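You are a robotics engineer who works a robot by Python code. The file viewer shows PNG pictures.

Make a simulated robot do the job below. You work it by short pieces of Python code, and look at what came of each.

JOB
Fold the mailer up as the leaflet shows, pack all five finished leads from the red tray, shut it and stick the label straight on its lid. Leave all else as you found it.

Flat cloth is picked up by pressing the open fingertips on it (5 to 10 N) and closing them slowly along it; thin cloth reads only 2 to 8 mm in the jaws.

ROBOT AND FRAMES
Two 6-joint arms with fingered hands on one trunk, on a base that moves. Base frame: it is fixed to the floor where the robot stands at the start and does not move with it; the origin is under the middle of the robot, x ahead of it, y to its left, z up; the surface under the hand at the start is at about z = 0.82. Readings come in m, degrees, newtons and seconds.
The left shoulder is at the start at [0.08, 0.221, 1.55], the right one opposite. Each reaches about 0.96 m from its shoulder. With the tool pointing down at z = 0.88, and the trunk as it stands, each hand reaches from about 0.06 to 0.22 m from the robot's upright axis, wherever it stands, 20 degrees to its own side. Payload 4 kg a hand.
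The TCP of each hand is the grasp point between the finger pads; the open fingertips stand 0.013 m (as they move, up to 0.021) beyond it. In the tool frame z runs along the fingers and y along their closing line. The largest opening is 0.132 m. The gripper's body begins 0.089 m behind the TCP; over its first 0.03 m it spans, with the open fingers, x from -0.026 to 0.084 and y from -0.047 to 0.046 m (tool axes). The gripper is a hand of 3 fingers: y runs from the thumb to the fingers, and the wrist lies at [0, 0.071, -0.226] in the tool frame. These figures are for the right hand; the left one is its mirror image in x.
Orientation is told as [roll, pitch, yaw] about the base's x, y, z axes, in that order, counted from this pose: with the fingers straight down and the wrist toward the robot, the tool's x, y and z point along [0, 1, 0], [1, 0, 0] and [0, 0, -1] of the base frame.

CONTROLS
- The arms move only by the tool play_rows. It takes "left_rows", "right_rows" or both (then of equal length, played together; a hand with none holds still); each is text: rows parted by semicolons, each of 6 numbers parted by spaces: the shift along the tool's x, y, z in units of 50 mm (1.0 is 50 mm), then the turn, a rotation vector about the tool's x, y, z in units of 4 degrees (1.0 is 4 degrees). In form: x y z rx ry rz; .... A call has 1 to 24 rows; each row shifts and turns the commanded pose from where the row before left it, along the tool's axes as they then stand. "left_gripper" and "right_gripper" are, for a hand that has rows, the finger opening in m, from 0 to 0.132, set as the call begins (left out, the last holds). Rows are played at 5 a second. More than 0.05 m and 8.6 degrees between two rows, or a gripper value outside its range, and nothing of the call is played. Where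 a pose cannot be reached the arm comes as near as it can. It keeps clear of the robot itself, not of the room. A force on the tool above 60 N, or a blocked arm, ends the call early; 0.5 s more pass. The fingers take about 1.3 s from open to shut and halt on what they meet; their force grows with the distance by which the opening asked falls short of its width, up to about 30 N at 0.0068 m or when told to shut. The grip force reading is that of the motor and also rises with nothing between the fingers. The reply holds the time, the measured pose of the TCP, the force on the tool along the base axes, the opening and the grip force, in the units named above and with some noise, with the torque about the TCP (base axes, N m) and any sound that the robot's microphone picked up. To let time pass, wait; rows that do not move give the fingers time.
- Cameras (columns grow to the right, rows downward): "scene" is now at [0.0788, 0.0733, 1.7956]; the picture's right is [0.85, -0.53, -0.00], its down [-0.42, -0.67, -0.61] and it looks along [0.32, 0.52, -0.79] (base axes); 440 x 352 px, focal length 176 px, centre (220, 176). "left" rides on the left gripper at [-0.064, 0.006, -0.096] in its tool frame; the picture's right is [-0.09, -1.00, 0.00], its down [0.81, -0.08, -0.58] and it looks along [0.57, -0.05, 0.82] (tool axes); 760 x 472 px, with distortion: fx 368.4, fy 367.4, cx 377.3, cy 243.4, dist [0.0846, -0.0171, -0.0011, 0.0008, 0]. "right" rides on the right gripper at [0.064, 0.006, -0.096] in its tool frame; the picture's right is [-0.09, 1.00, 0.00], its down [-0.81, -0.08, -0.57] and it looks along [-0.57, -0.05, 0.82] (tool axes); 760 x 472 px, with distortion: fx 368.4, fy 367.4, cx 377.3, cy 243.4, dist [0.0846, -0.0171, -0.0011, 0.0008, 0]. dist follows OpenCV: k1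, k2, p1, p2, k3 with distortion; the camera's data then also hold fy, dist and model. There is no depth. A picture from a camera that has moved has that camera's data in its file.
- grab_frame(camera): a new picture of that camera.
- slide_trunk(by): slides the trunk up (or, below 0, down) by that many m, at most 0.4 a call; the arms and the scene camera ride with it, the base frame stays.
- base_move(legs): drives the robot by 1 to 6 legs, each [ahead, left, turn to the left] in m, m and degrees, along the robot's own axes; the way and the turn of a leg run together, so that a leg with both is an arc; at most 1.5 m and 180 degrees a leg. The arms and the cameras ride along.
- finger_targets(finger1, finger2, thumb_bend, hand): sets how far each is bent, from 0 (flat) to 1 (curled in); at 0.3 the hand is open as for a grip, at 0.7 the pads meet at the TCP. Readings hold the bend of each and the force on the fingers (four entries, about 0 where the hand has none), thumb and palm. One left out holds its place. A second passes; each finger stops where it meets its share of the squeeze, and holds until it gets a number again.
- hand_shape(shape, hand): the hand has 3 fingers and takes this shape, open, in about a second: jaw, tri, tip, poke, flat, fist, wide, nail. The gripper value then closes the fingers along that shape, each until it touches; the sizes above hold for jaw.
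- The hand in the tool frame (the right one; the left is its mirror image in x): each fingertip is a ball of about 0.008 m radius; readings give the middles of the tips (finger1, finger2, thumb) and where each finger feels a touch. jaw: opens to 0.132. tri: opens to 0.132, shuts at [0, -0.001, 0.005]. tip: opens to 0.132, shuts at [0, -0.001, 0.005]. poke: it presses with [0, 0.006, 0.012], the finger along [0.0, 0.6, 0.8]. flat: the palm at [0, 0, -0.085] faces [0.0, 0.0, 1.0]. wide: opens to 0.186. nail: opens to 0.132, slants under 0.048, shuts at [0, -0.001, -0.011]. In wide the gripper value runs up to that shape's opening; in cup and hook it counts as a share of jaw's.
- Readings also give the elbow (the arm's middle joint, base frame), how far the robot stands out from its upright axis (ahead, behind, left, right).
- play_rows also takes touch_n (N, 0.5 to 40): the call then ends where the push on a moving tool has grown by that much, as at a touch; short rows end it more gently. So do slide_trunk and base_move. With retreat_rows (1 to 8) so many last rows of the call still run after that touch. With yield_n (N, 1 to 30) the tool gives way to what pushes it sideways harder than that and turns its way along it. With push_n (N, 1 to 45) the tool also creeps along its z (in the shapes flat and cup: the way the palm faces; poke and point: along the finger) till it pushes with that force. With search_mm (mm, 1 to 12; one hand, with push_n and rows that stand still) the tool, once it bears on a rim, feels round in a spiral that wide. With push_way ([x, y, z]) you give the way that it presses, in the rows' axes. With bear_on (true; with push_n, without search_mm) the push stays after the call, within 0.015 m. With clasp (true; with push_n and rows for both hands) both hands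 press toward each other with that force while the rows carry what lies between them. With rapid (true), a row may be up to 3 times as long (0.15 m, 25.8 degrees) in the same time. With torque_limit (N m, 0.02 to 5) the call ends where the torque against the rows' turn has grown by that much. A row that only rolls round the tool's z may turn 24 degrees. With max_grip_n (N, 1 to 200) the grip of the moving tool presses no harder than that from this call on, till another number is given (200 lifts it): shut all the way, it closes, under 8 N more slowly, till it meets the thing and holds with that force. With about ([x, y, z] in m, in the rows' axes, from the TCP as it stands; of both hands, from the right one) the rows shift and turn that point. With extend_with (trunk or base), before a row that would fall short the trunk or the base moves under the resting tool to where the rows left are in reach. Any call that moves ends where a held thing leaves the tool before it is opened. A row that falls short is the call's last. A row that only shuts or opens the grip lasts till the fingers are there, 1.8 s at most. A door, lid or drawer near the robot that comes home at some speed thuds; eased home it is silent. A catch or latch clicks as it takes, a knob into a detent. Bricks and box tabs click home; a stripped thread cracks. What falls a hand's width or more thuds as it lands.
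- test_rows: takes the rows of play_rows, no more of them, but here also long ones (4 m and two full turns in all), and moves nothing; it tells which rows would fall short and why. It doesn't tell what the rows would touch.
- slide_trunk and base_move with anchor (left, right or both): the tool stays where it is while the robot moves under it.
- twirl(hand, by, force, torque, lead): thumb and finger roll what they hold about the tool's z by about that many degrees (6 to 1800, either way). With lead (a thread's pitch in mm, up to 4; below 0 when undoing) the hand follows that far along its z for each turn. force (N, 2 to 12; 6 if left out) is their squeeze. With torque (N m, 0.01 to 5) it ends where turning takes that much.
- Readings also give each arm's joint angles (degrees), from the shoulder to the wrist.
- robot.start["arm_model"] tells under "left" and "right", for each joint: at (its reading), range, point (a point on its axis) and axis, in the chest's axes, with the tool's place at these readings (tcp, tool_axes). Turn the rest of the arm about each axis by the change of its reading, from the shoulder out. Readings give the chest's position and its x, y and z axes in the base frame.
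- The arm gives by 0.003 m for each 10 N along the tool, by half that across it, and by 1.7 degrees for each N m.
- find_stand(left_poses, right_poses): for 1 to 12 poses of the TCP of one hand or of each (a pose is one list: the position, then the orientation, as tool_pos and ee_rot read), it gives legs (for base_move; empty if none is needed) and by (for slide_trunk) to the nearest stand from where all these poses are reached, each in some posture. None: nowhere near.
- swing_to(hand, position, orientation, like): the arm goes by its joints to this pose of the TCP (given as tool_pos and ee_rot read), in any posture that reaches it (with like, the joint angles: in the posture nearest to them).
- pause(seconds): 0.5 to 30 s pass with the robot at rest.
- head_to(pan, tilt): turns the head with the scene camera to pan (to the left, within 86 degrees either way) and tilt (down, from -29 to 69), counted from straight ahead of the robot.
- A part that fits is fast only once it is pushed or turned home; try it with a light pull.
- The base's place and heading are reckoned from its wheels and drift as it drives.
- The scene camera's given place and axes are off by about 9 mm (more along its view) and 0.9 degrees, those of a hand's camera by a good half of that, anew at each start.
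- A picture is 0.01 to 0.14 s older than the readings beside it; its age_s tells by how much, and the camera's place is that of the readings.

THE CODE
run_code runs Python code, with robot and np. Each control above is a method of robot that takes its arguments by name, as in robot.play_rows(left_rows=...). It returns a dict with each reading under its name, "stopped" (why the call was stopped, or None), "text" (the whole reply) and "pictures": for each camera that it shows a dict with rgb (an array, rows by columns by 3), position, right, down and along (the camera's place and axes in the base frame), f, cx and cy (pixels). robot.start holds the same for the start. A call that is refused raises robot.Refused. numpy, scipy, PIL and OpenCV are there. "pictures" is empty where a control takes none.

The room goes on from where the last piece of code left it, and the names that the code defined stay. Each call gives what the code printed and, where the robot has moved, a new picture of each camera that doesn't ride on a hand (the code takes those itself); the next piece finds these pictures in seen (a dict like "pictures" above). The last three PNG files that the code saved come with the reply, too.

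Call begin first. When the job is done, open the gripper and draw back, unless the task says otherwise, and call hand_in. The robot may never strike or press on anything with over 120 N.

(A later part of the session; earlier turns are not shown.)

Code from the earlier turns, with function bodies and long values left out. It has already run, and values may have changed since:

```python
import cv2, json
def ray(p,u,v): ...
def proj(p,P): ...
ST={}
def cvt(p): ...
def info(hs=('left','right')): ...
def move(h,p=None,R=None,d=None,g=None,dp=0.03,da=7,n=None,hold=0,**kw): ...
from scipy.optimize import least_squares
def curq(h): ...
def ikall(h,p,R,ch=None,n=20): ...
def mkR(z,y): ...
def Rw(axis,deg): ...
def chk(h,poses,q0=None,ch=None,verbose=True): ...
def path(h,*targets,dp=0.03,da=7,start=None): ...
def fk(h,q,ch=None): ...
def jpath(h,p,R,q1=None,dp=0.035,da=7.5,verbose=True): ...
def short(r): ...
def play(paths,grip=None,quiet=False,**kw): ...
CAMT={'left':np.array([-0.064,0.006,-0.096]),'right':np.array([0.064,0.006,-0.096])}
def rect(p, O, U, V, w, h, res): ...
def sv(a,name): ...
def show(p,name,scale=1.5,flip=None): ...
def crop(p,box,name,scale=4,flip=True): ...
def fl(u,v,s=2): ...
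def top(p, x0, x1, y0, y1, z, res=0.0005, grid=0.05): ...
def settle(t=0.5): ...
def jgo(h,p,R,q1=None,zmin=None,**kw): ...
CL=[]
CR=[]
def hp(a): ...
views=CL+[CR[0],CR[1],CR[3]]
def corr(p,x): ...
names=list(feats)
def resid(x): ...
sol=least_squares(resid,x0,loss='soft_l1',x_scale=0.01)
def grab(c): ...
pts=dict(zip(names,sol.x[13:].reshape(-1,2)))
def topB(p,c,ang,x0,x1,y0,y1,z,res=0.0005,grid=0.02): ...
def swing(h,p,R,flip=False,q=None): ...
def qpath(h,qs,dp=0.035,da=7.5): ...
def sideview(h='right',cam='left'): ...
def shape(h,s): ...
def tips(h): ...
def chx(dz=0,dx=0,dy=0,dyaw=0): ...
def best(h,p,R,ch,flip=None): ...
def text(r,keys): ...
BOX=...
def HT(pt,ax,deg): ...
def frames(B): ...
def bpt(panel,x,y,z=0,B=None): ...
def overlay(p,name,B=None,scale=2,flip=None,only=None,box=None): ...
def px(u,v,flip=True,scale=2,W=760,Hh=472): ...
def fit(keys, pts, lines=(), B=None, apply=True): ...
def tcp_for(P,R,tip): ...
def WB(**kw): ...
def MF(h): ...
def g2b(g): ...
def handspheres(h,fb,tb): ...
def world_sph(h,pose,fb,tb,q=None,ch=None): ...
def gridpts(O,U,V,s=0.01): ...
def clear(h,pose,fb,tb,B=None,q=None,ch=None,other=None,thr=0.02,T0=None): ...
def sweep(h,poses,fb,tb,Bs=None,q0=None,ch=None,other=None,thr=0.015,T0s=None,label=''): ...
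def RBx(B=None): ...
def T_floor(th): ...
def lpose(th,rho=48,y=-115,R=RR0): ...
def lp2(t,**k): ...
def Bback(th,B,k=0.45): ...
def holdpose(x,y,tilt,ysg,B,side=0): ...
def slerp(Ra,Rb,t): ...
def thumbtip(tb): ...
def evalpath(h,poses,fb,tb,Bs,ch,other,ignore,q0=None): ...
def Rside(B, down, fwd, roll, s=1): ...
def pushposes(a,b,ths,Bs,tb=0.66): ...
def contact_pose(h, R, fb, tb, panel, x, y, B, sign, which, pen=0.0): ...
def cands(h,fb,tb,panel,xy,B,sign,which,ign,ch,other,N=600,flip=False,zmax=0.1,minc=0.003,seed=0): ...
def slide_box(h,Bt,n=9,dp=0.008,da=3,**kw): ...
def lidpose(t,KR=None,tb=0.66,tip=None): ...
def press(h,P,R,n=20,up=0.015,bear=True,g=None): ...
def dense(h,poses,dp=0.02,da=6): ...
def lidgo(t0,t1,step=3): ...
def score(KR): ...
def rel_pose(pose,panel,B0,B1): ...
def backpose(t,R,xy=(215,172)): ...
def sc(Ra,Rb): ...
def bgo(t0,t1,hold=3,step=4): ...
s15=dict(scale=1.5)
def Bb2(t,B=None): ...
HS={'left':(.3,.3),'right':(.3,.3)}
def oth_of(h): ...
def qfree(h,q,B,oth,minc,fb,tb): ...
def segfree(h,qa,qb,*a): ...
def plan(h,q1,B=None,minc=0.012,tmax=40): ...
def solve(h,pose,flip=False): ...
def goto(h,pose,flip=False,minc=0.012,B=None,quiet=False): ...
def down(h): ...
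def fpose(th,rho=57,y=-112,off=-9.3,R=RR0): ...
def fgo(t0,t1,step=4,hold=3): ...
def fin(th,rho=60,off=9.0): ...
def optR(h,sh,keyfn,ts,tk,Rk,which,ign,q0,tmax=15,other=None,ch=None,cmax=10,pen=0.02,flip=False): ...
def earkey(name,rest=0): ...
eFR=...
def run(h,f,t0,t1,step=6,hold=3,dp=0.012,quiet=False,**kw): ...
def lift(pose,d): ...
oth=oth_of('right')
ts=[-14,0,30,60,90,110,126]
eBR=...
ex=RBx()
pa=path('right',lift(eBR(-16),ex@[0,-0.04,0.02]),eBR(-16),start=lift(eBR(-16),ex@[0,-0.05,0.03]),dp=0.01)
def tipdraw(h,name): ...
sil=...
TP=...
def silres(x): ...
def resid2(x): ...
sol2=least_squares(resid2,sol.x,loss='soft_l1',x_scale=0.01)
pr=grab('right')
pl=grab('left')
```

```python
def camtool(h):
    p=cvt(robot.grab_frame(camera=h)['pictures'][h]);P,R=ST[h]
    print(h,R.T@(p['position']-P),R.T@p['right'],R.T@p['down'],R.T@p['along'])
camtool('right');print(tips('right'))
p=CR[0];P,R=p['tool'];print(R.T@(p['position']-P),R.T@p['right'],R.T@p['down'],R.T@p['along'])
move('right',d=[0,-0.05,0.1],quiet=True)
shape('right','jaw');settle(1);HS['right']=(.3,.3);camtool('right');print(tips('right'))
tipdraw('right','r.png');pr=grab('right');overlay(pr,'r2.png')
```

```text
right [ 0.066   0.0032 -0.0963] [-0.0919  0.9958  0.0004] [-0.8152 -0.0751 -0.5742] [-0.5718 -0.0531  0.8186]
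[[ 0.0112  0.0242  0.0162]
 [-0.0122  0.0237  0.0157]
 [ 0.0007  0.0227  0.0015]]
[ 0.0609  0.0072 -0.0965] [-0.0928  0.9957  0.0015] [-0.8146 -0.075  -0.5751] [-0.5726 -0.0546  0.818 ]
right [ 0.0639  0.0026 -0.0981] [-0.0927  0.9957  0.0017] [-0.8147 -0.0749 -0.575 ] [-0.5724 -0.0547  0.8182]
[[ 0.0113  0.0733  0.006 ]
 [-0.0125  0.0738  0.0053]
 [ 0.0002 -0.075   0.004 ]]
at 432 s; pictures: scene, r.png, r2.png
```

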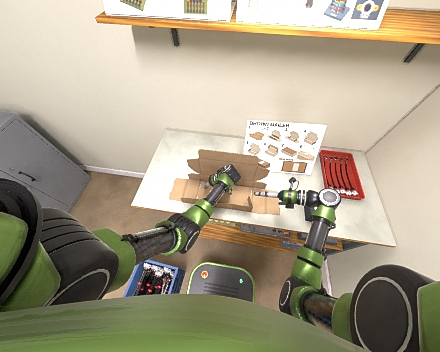

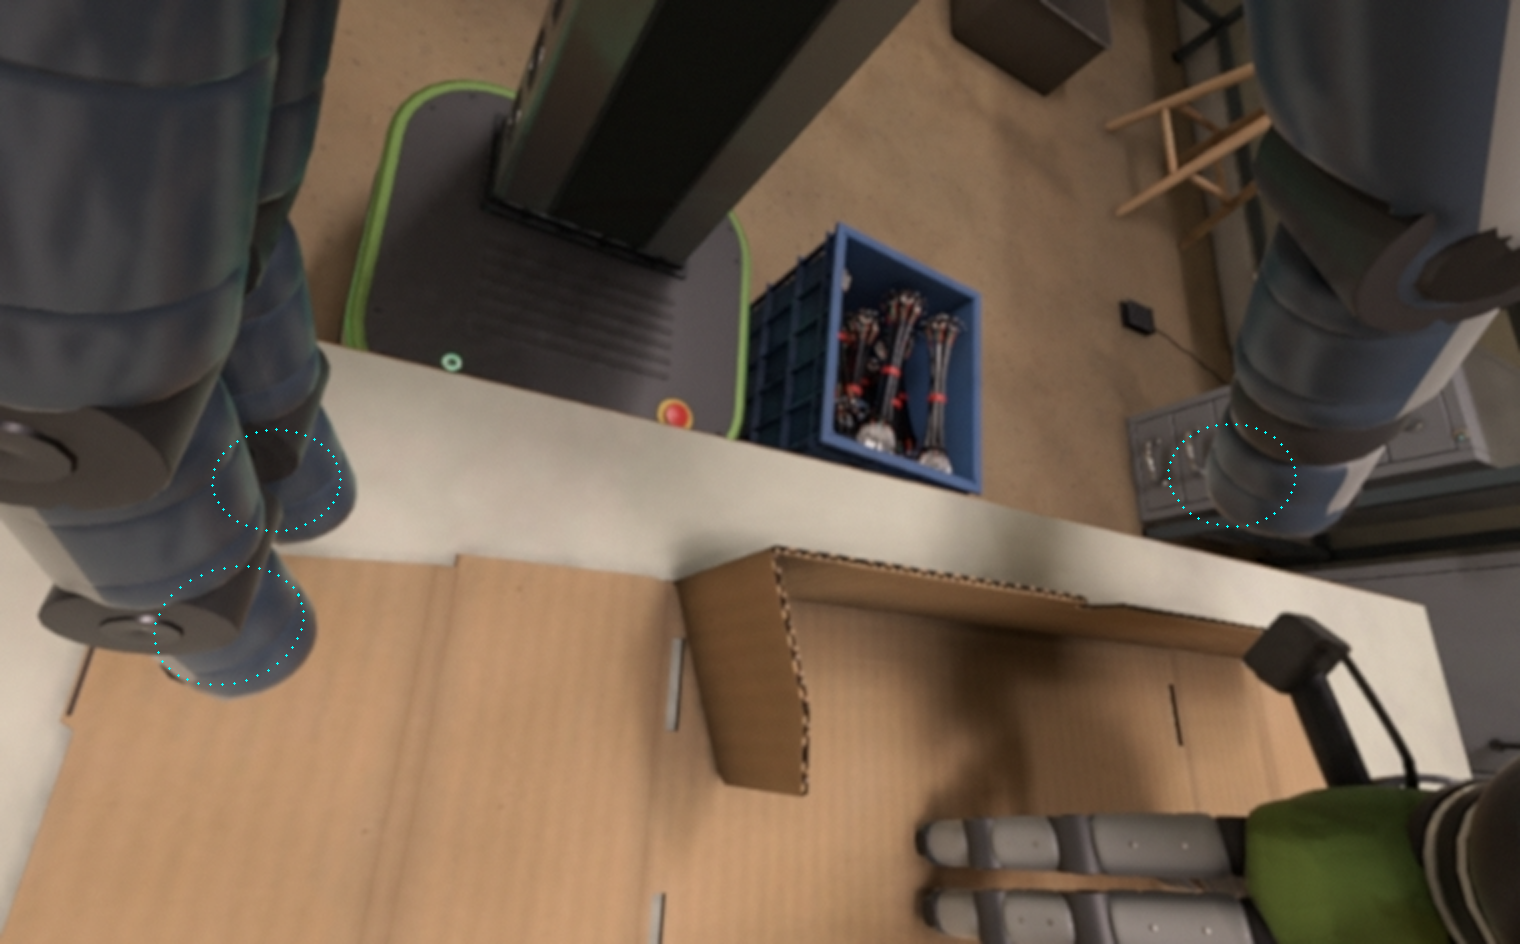

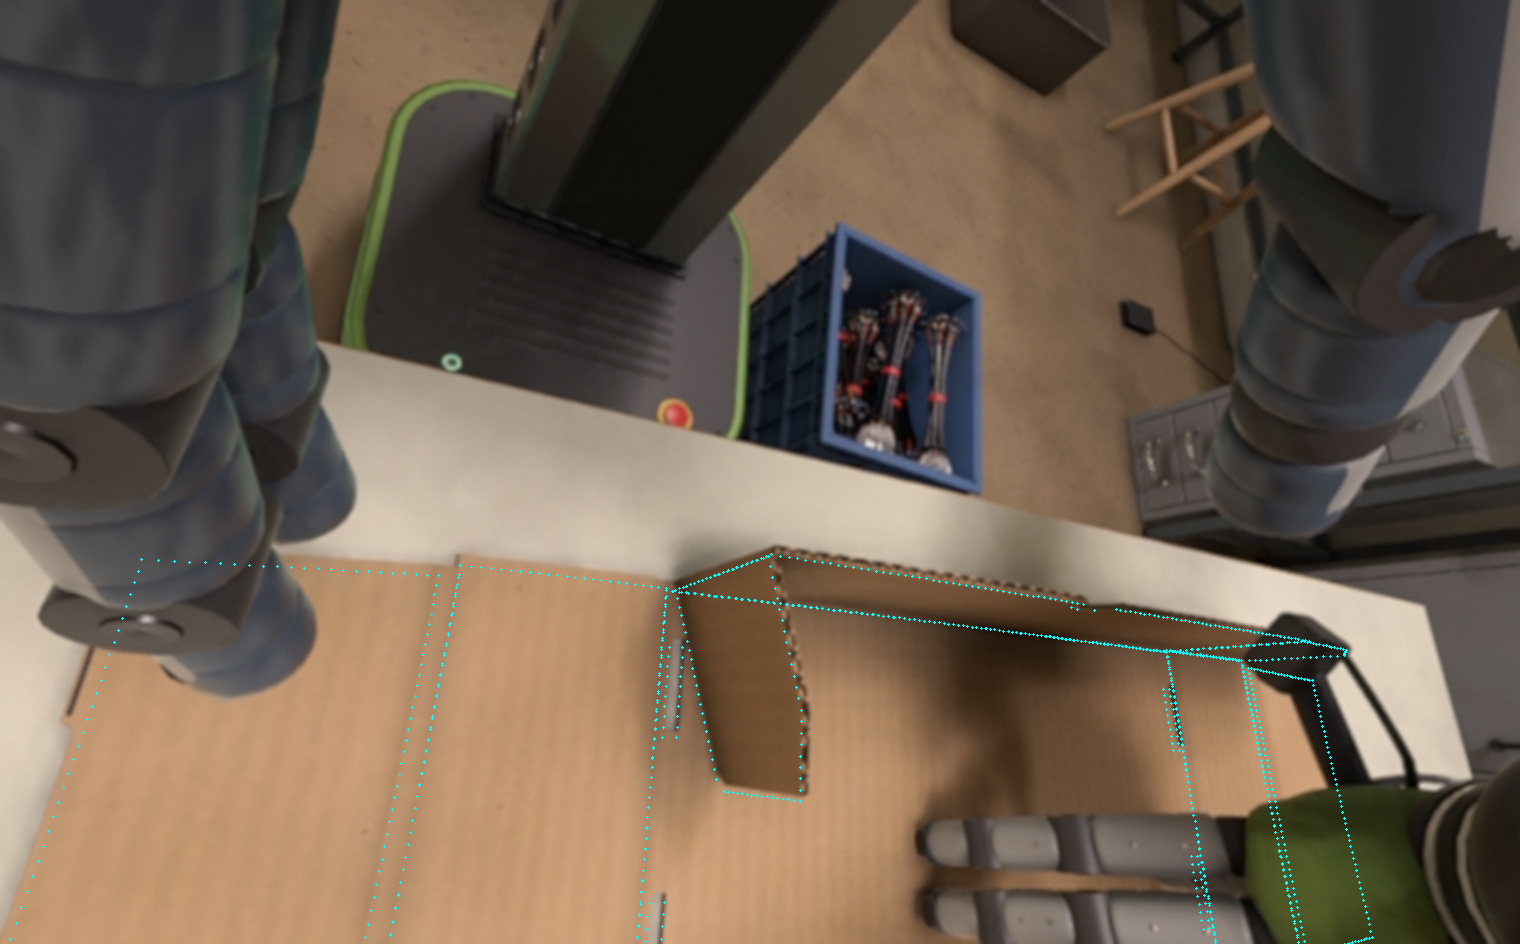

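```python
for p in CL+CR:
    P,R=p['tool'];print(p['cam'],P.round(2),((p['position']-P-R@CAMT[p['cam']])*1000).round(1))
for i in range(4):
    settle(0.5)
    for h in ['left','right']:
        p=cvt(robot.grab_frame(camera=h)['pictures'][h]);P,R=ST[h]
        print(h,P,p['position'],((p['position']-P-R@CAMT[h])*1000).round(1),((fk(h,curq(h))[0]-P)*1000).round(1))
```

```text
left [0.88 0.64 1.14] [-1.9  0.8  0.2]
left [0.72 0.62 1.08] [-0.3 -0.2  0.6]
left [0.66 0.56 1.02] [ 0.2 -0.2  1.5]
left [0.68 0.7  1.  ] [ 0.8 -0.   0.9]
left [0.62 0.66 1.  ] [-0.2 -0.5  1.1]
left [0.62 0.55 1.01] [-0.9 -0.8  0.4]
right [0.62 0.56 1.02] [1.6 2.8 1.1]
right [0.66 0.56 1.04] [0.5 2.9 2.6]
right [0.59 0.79 1.18] [1.  0.9 0.9]
right [0.72 0.56 1.1 ] [-1.   0.4  0. ]
left [0.6975 0.4641 0.8347] [0.621  0.4604 0.9219] [ 0.7 -0.7  1.4] [-1.1 -3.7  2.8]
right [0.6113 0.2065 0.9917] [0.6453 0.1516 1.0894] [-1.1  1.9  3.4] [-4.  -3.5  2.7]
left [0.6975 0.4641 0.8347] [0.621  0.4604 0.9219] [ 0.7 -0.7  1.4] [-1.1 -3.7  2.8]
right [0.6112 0.2064 0.9917] [0.6453 0.1516 1.0894] [-1.1  2.   3.4] [-4.  -3.4  2.7]
left [0.6975 0.4641 0.8347] [0.6209 0.4604 0.9219] [ 0.6 -0.6  1.4] [-1.1 -3.7  2.8]
right [0.6112 0.2064 0.9917] [0.6453 0.1516 1.0894] [-1.1  2.   3.4] [-4.  -3.4  2.7]
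left [0.6975 0.4641 0.8347] [0.621  0.4604 0.9219] [ 0.7 -0.7  1.4] [-1.1 -3.7  2.8]
right [0.6113 0.2065 0.9917] [0.6453 0.1516 1.0894] [-1.1  1.9  3.4] [-4.  -3.5  2.7]
at 434 s; pictures: scene
```

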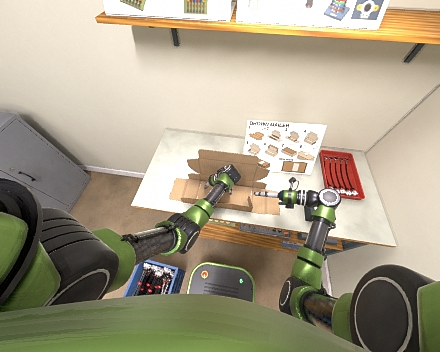

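```python
def silres(x):
    r=[]
    for h,p,xx in (('left',CL[1],x[:6]),('right',CR[0],x[6:12])):
        q=corr(p,xx);R=p['tool'][1];P0=p['position']-R@(CAMT[h]+[0.0004*np.sign(CAMT[h][0]),0,0])
        for i,uv in sil[h]:
            o,d=ray(q,*uv);P=P0+R@TP[h][i];r.append((np.linalg.norm(np.cross(P-o,d))-0.008)/0.0005)
    return np.array(r)
print(silres(sol.x).round(1))
sol2=least_squares(resid2,sol.x,loss='soft_l1',x_scale=0.01)
print(sol2.x[:13],np.sqrt(np.mean(resid(sol2.x)**2)),silres(sol2.x).round(1))
CAL={'left':sol2.x[:6].copy(),'right':sol2.x[6:12].copy()}
pr=grab('right');pl=grab('left')
fit(['x','y','a','front','eFR'],[(pr,'floor',-25,-148,px(679,730)),(pr,'floor',-56,-148,px(684,639)),(pr,'floor',25,-148,px(665,894)),(pr,'sR',-77.5,-230,px(457,555)),(pr,'front',-148.5,-154,px(777,549)),(pr,'eFR',-131,-226,px(805,793)),(pr,'floor',-25,148,px(1181,745)),(pr,'eFR',-83,-226,px(724,782)),(pl,'floor',25,153.5,px(27,390,**s15))])
def tcperr(h):
    p=cvt(robot.grab_frame(camera=h)['pictures'][h]);P,R=ST[h];return p['position']-P-R@CAMT[h]
overlay(pl,'l.png',scale=1.5);overlay(pr,'r.png',scale=1.5)
```

```text
[ 1.6  1.2  3.   0.7  4.5  1.   2.7  0.8  4.3  0.7  4.7 -0.8]
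[ 0.0025  0.0064  0.0041 -0.0002 -0.0058 -0.0036  0.0022  0.0047  0.0058  0.0044  0.0064 -0.0052  0.8245] 0.4131582790890052 [-0.5  0.2  0.6 -0.   2.2  0.1 -0.4 -0.4  1.  -0.5  1.3 -1. ]
{'x': 0.6718, 'y': 0.4242, 'a': 0.2047, 'front': 87.9554, 'eFR': 107.6429} res [-0.1  0.3 -0.9 -0.8 -1.   1.  -4.3 -1.   0.4  0.   0.8  0.   4.7  0.  -1.4 -0.4 -1.3 -1.8]
at 434 s; pictures: l.png, r.png
```

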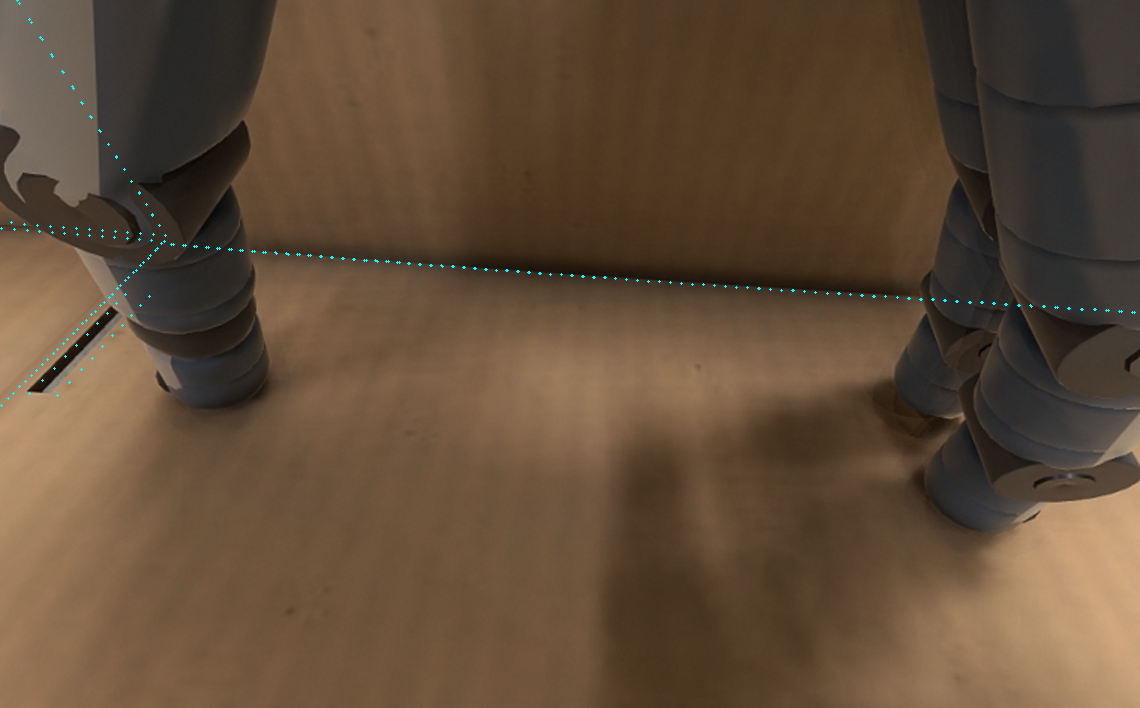

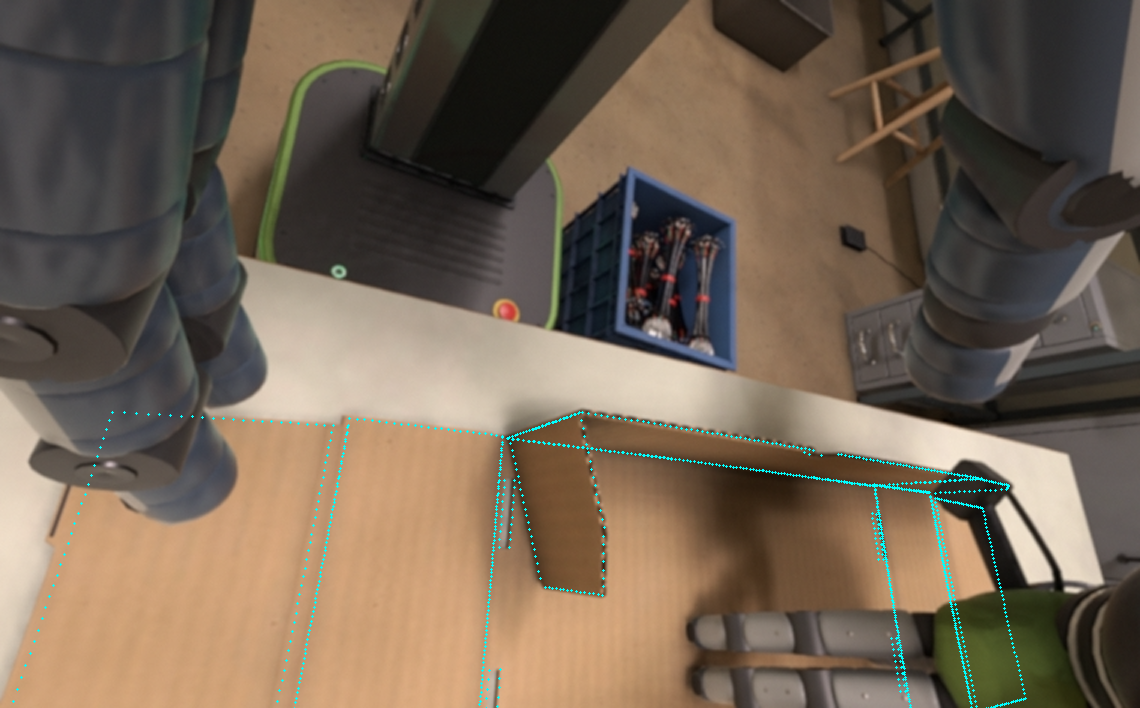

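```python
shape('right','flat');settle(1.5);print(tips('right'));HS['right']=('flat',0)
oth=oth_of('right')
ts=[-16,0,30,60,90,105,120]
sweep('right',[eBR(t) for t in ts],'flat',0,[eBR.B(t) for t in ts],q0=eBR.q0,other=oth)
goto('right',lift(eBR(-16),ex@[0,-0.04,0.02]))
move('right',*eBR(-16),dp=0.01,quiet=True)
pr=grab('right');overlay(pr,'r0.png',scale=1.5)
run('right',eBR,-16,120,step=7)
settle(4);print(MF('right'))
pr=grab('right');overlay(pr,'r1.png',B=WB(eBR=120),scale=1.5)
run('right',eBR,120,62,step=8)
pr=grab('right');overlay(pr,'r2.png',B=WB(eBR=96),scale=1.5)
```

```text
[[ 0.0116  0.0252  0.0169]
 [-0.0126  0.0239  0.0166]
 [ 0.0001  0.0221  0.0017]]
 right q [12, 35, 29, 66, -100, 25] -> [5, 8, 70, 72, -92, 43] margin 12 minq2 8 bad [] | f_tip/eBR -2@1, f_mid/eBR -1@1, t_tip/eBR 4@1, t_prox/dR 10@0, cam/dR 10@3, t_mid/eBR 11@1, f_tip/eFR 11@6, t_mid/eFR 12@6, t_tip/eFR 12@6
right n 6 min [0.6385 0.1869 0.9117] max [0.7688 0.1998 0.9716]
right p [0.7637 0.1901 0.9161] rpy [ 36.7  25.3 -52.9] F [-0.5 -0.5 -0.4] gap 0.0 gf 0.0 ff [0.1, 0.0, 0.0, 0.0, 0.0, 0.0] q [16.3, 33.1, 0.0, 37.7, 65.4, -106.5, 29.3]
right p [0.6745 0.2973 0.8843] rpy [ 36.2  24.7 -60.5] F [ 0.3 -0.8 -0.1] gap 0.0 gf 0.0 ff [0.0, 0.0, 0.0, 0.0, 0.1, 0.1] q [5.2, 7.1, 0.0, 71.4, 72.1, -92.5, 43.1]
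mean [-0.82  1.82 25.5 ] [-0.27 -1.02 -0.71]
[-0.18 -0.93  0.21]
right p [0.6999 0.2517 0.8967] rpy [ 36.3  25.1 -57.3] F [-0.9  0.4  0.1] gap 0.0 gf 0.0 ff [0.1, 0.1, 0.0, 0.1, 0.1, 0.0] q [11.0, 13.9, 0.0, 64.5, 70.3, -100.8, 40.3]
mean [-0.75  2.04 25.1 ] [-0.37  0.05  0.  ]
at 453 s; pictures: scene, r0.png, r1.png, r2.png
```

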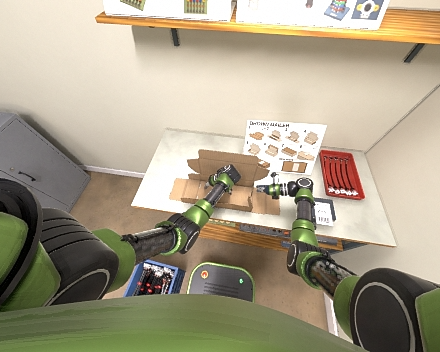

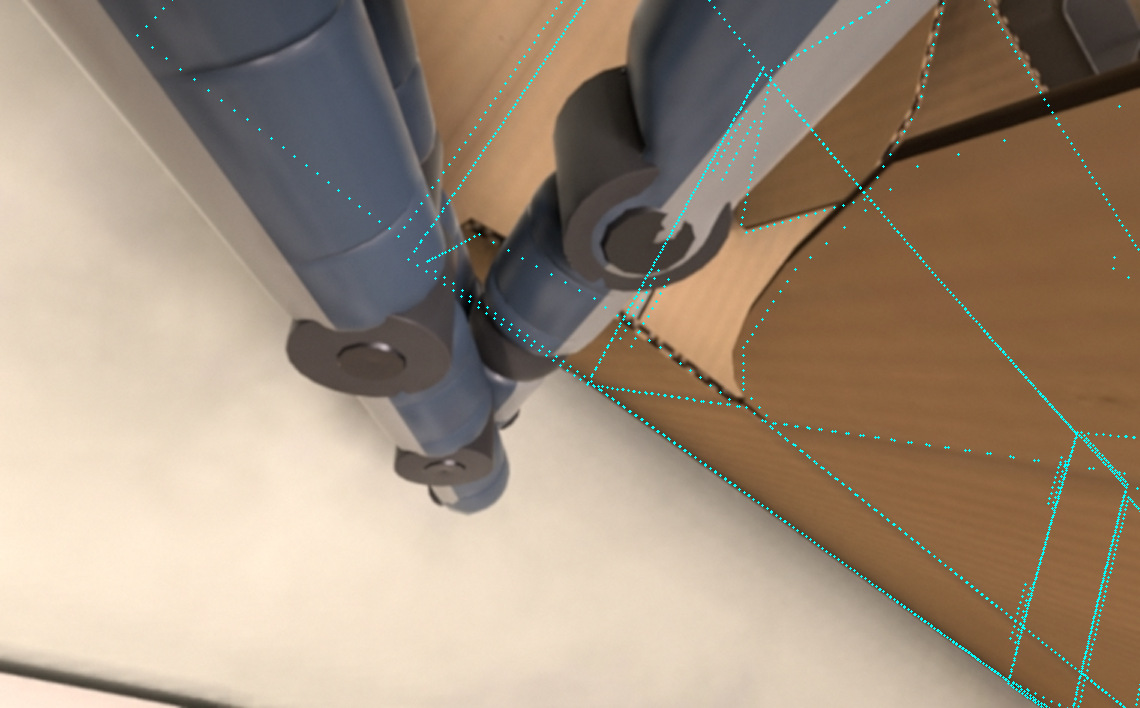

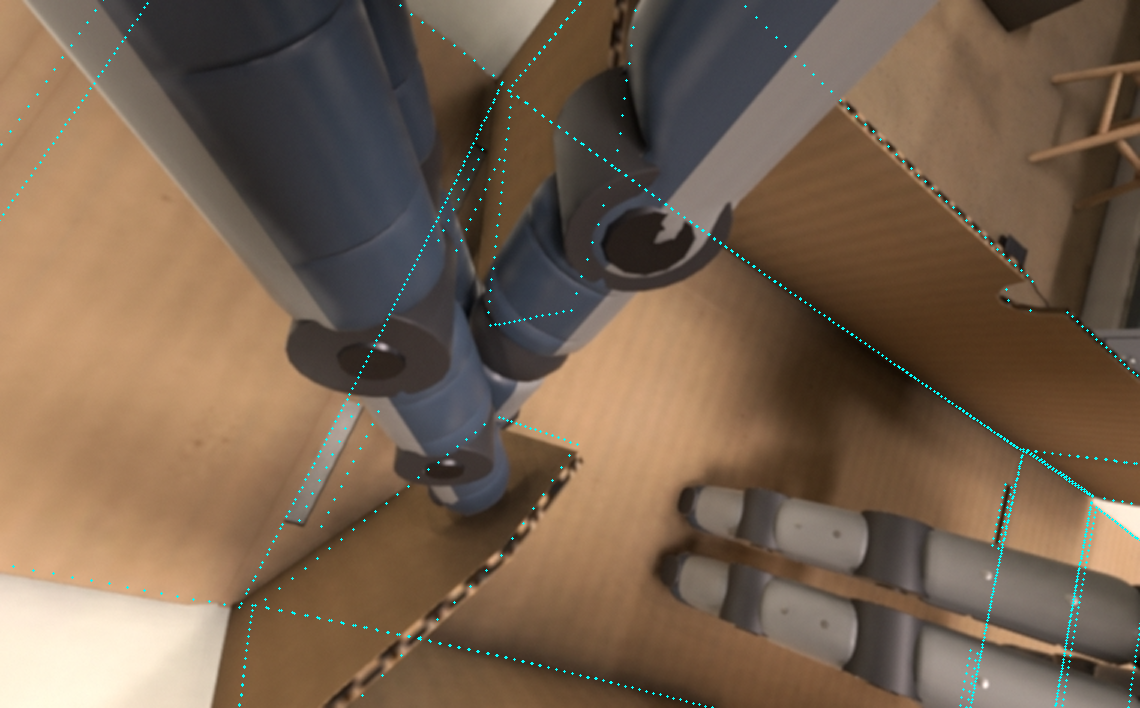

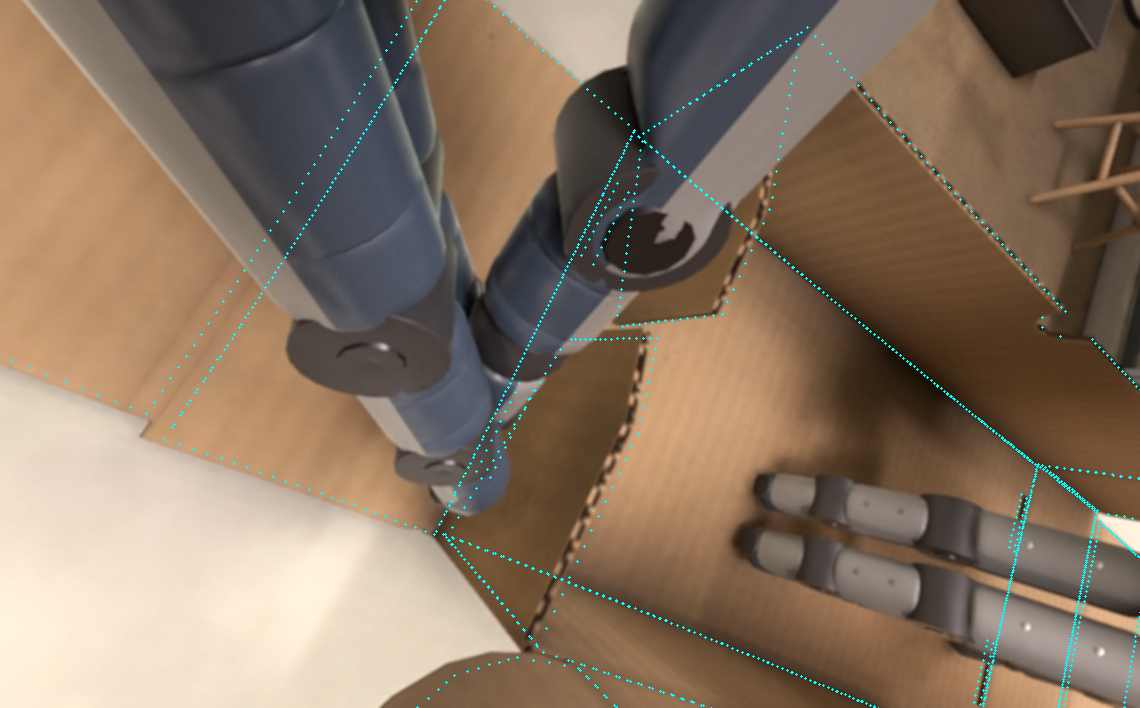

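```python
BOX['eBR']=94.5
def earin(name,rest):
    s=1 if name[2]=='L' else -1;sx=-1 if name[1]=='F' else 1
    def k(t): return (name,sx*(76.5+50),s*(154+48),WB(**{name:t}),1,WB(**{name:min(t,rest)}))
    return k
oth=oth_of('right')
eFRi=optR('right',('flat',0),earin('eFR',107.6),[124,107,88],[0],[mkR([.25,.15,-1],[0,-1,0])],['f_tip'],['f_tip/eFR','t_tip/eFR'],eFR.q0,other=oth,tmax=8)
move('right',d=[-0.01,-0.03,0.03],quiet=True)
goto('right',lift(eFRi(124),[0,0,0.04]))
pa=path('right',eFRi(124),dp=0.01);sweep('right',pa,'flat',0,BOX,other=oth)
play({'right':pa},quiet=True);print(tcperr('right'))
run('right',eFRi,124,90,step=5)
pr=grab('right');overlay(pr,'r1.png',B=WB(eFR=90),scale=1.5)
run('right',eFRi,90,115,step=6)
move('right',d=[0,-0.02,0.07],dp=0.015,quiet=True)
settle();pr=grab('right');overlay(pr,'r2.png',B=WB(eFR=95))
```

```text
score 15.9 {'cl': np.float64(0.0), 'ck': 'f_mid/eFR', 'wm': np.float64(16.41), 'mq2': np.float64(2.017), 'q0': array([ 17.831, -11.545,  93.765,  71.331, -97.044,  61.852]), 'q1': array([-24.728,   2.017,  92.162,  10.462, -98.59 ,  52.255])}
  z [ 0.46 -0.18 -0.87] y [ 0.77 -0.42  0.49]
Traceback (most recent call last):
  File "code81", line 10, in <module>
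    goto('right',lift(eFRi(124),[0,0,0.04]))
    ~~~~^^^^^^^^^^^^^^^^^^^^^^^^^^^^^^^^^^^^
  File "code66", line 48, in goto
    pose=mk(h,*pose);q1=solve(h,pose,flip);W=plan(h,q1,B,minc)
                                             ~~~~^^^^^^^^^^^^^
  File "code66", line 41, in plan
    assert best,'no plan'
           ^^^^
AssertionError: no plan
at 454 s; pictures: scene
```

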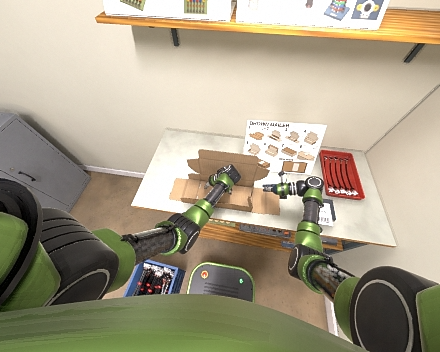

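```python
move('right',d=[-0.04,0,0.04],quiet=True)
shape('right','jaw');move('right',g=0.04,hold=7,quiet=True);HS['right']=(g2b(.04),)*2
def earin(name,rest):
    s=1 if name[2]=='L' else -1;sx=-1 if name[1]=='F' else 1
    def k(t): return (name,sx*(76.5+54),s*(154+45),WB(**{name:t}),1,WB(**{name:min(t,rest)}))
    return k
oth=oth_of('right')
eFRi=optR('right',HS['right'],earin('eFR',107.6),[122,107,88],[0],[mkR([.2,.4,-1],[0,-1,0])],['t_tip'],['t_tip/eFR'],eFR.q0,other=oth,tmax=5,cmax=7)
pa=path('right',eFRi(122),start=lift(eFRi(122),[0,0,0.05]),dp=0.01);sweep('right',pa,*HS['right'],BOX,other=oth,q0=eFRi.q0,thr=0.04)
```

```text
score 29.0 {'cl': np.float64(0.008), 'ck': 't_mid/eFR', 'wm': np.float64(47.155), 'mq2': np.float64(-12.212), 'q0': array([ 17.831, -11.545,  93.765,  71.331, -97.044,  61.852]), 'q1': array([ -3.573, -10.837,  98.694,  48.789, -58.623,  82.082])}
  z [ 0.44  0.07 -0.9 ] y [-0.19 -0.97 -0.17]
 right q [-8, -13, 107, 44, -60, 91] -> [-8, -12, 100, 47, -55, 86] margin 40 minq2 -13 bad [] | t_tip/eFR 11@3, f_tip/eFR 14@4, f_tip/front 15@4, t_mid/front 16@4, t_tip/front 18@4, t_mid/eFR 20@4, t_prox/front 24@4, f_mid/front 29@4, f_mid/eFR 29@4, f_tip/sR 31@4, f_tip/table 33@4, f_tip/floor 35@4
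at 460 s; pictures: scene
```

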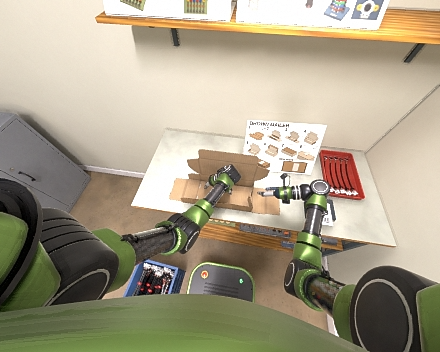

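```python
goto('right',lift(eFRi(120),[0,0,0.045]))
move('right',*eFRi(120),dp=0.01,quiet=True);print(tcperr('right'))
run('right',eFRi,120,89,step=5)
pr=grab('right');overlay(pr,'r1.png',B=WB(eFR=89),scale=1.5)
run('right',eFRi,89,110,step=6)
move('right',d=[0,-0.01,0.07],dp=0.015,quiet=True)
move('right',g=0.132,hold=6,quiet=True);HS['right']=(.3,.3)
settle();pr=grab('right');overlay(pr,'r2.png',B=WB(eFR=95))
```

```text
right n 7 min [0.6249 0.237  0.9124] max [0.6494 0.2729 0.9489]
right p [0.6208 0.272  0.9218] rpy [  24.9    9.6 -101. ] F [ 0.1 -0.2  0.1] gap 0.0397 gf 0.1 ff [0.0, 0.0, 0.0, 0.0, 0.1, 0.0] q [-7.9, -13.2, 0.0, 108.3, 44.0, -60.2, 91.4]
[ 0.0006 -0.0004  0.0016]
right p [0.6308 0.2508 0.8782] rpy [  24.5    9.6 -100.6] F [-0.1  0.   1.1] gap 0.0398 gf 0.2 ff [0.0, 0.0, 0.0, 0.1, 0.2, 0.0] q [-3.3, -11.0, 0.0, 99.3, 48.9, -59.5, 82.1]
mean [ 0.19  1.54 25.04] [ 0.07 -0.34 -0.13]
right p [0.6274 0.2655 0.8778] rpy [  24.6    9.6 -101. ] F [ 0.9 -0.7 -0.5] gap 0.0398 gf 0.1 ff [0.1, 0.0, 0.0, 0.1, 0.1, 0.1] q [-6.2, -11.6, 0.0, 99.7, 47.8, -56.8, 84.6]
mean [-0.4   1.   25.22] [-0.04  0.    0.  ]
at 472 s; pictures: scene, r1.png, r2.png
```

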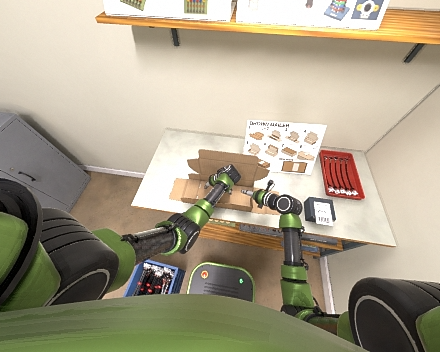

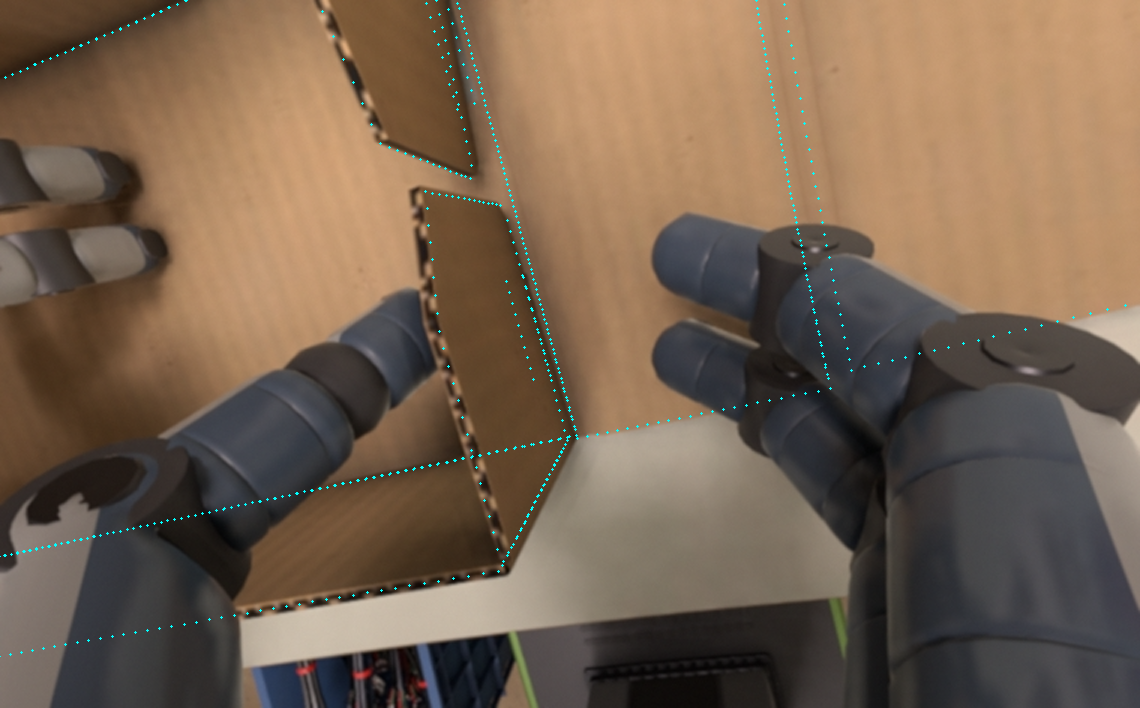

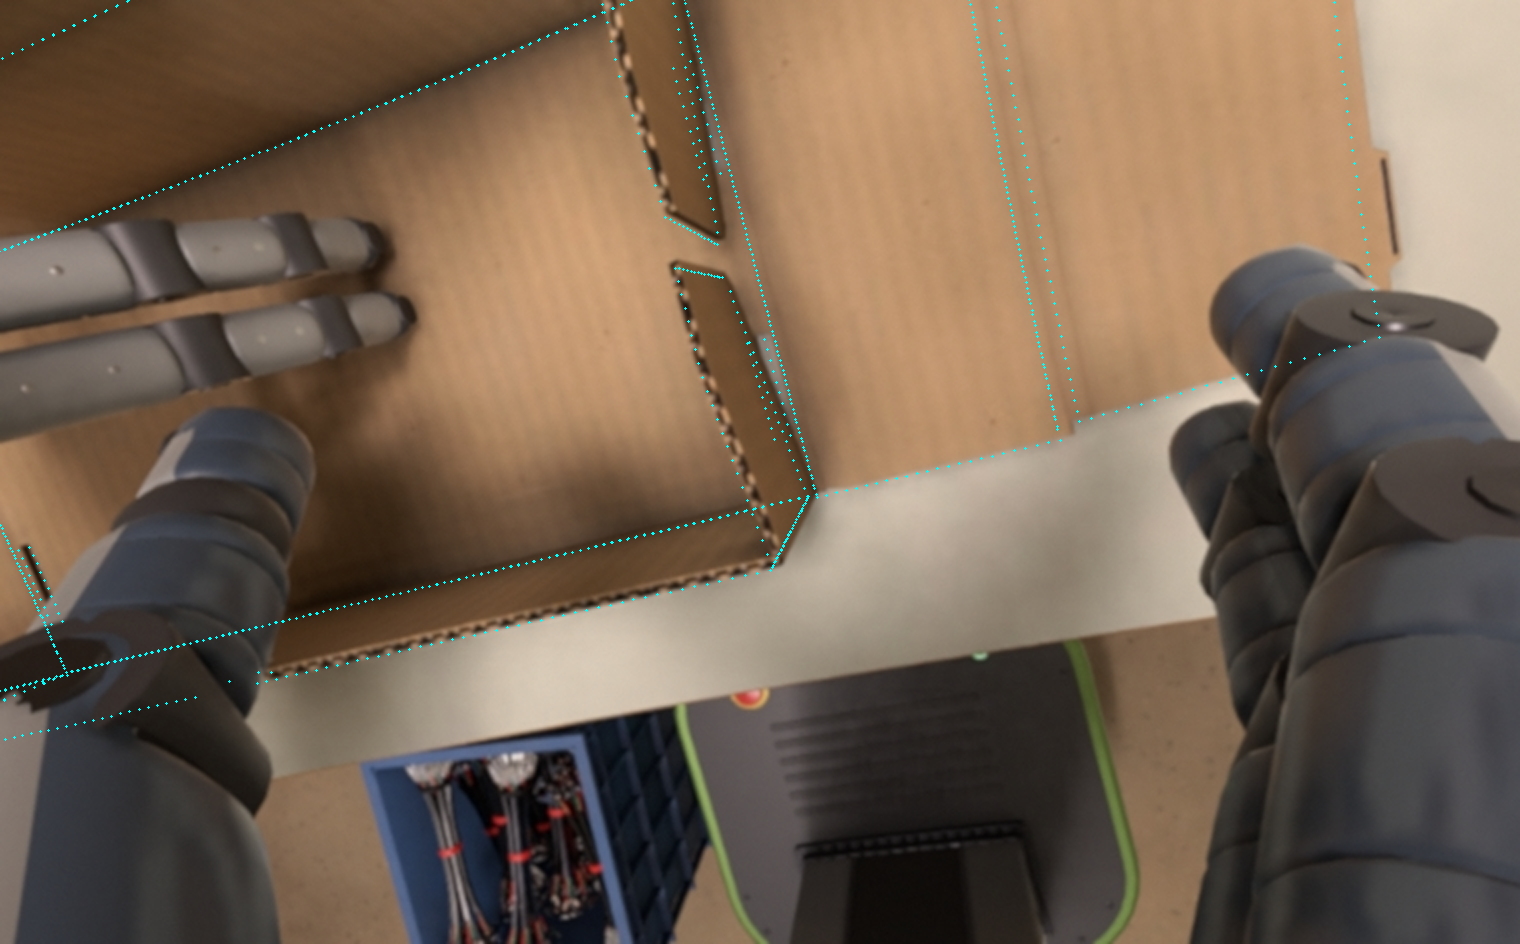

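```python
BOX.update(eFR=95.5,front=89)
p2=dict(zip(names,sol2.x[13:].reshape(-1,2)));print(np.linalg.norm(p2['sLF']-p2['sRF']),np.linalg.norm(pts['sLF']-pts['sRF']))
def mirR(R,B=None):
    M=np.diag([1,-1,1.]);Rb=RBx(B);return Rb@(M@(Rb.T@R)@np.diag([-1,1,1.]))
move('left',d=[0,0,0.03],dp=0.008,quiet=True)
pa=path('left',(ST['left'][0]+[-0.02,0.02,0.06],Rw([0,1,0],-8)@ST['left'][1]));sweep('left',pa,.3,.3,BOX,other=oth_of('left'));play({'left':pa},quiet=True)
goto('left',([0.60,0.68,0.97],mirR(eFR.Rk[0])))
hpR=holdpose(12,-45,10,1,BOX)
goto('right',lift(hpR,[-0.01,0,0.08]))
sweep('right',path('right',hpR),.3,.3,BOX)
settle();pr=grab('right');overlay(pr,'r.png');pl=grab('left');overlay(pl,'l.png')
```

```text
0.3006857054596562 0.30075624604303575
 left q [-23, 14, 75, -40, -95, -66] -> [-23, 8, 89, -42, -97, -68] margin 18 minq2 8 bad [] | 
Traceback (most recent call last):
  File "code84", line 8, in <module>
    goto('left',([0.60,0.68,0.97],mirR(eFR.Rk[0])))
    ~~~~^^^^^^^^^^^^^^^^^^^^^^^^^^^^^^^^^^^^^^^^^^^
  File "code66", line 48, in goto
    pose=mk(h,*pose);q1=solve(h,pose,flip);W=plan(h,q1,B,minc)
                        ~~~~~^^^^^^^^^^^^^
  File "code66", line 45, in solve
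    assert s,'no IK'
           ^
AssertionError: no IK
at 474 s; pictures: scene
```

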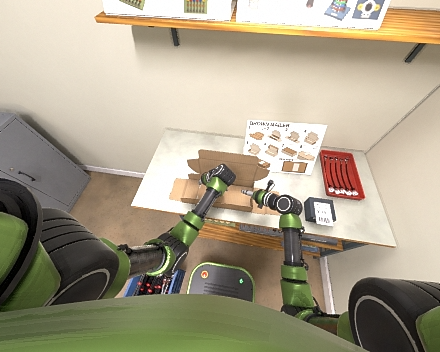

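```python
goto('left',([0.62,0.64,0.97],mirR(eFRi.Rk[0])))
hpR=holdpose(12,-45,10,1,BOX)
goto('right',lift(hpR,[-0.01,0,0.08]))
sweep('right',path('right',hpR),.3,.3,BOX)
settle();pr=grab('right');overlay(pr,'r.png');pl=grab('left');overlay(pl,'l.png')
```

```text
left n 11 min [0.6572 0.4938 0.9126] max [0.6773 0.5668 0.9822]
left n 19 min [0.6227 0.5741 0.9675] max [0.6712 0.6479 0.9881]
left p [0.6204 0.6398 0.9691] rpy [-25.    9.4 101.7] F [ 0.5 -0.2  0.1] gap 0.1318 gf 0.0 ff [0.1, 0.1, 0.0, 0.0, 0.0, 0.0] q [24.2, -9.3, 0.0, 113.0, 53.1, -89.4, 76.5]
right n 19 min [0.5598 0.265  0.9575] max [0.6508 0.494  1.1415]
right n 13 min [0.5799 0.3818 0.9161] max [0.6826 0.4929 1.1136]
right p [0.6788 0.3814 0.9181] rpy [-9.8 -0.9 90.4] F [-0.5 -0.9  0.7] gap 0.132 gf 0.0 ff [0.1, 0.0, 0.0, 0.0, 0.0, 0.0] q [-35.2, 21.6, 0.0, 72.1, -38.4, -107.6, -58.8]
 right q [-35, 23, 65, -37, -103, -55] -> [-34, 27, 50, -36, -93, -49] margin 12 minq2 23 bad [] | t_tip/floor 0@2, f_tip/floor 0@2, f_tip/table 1@2, t_tip/table 1@2
at 491 s; pictures: scene, r.png, l.png
```

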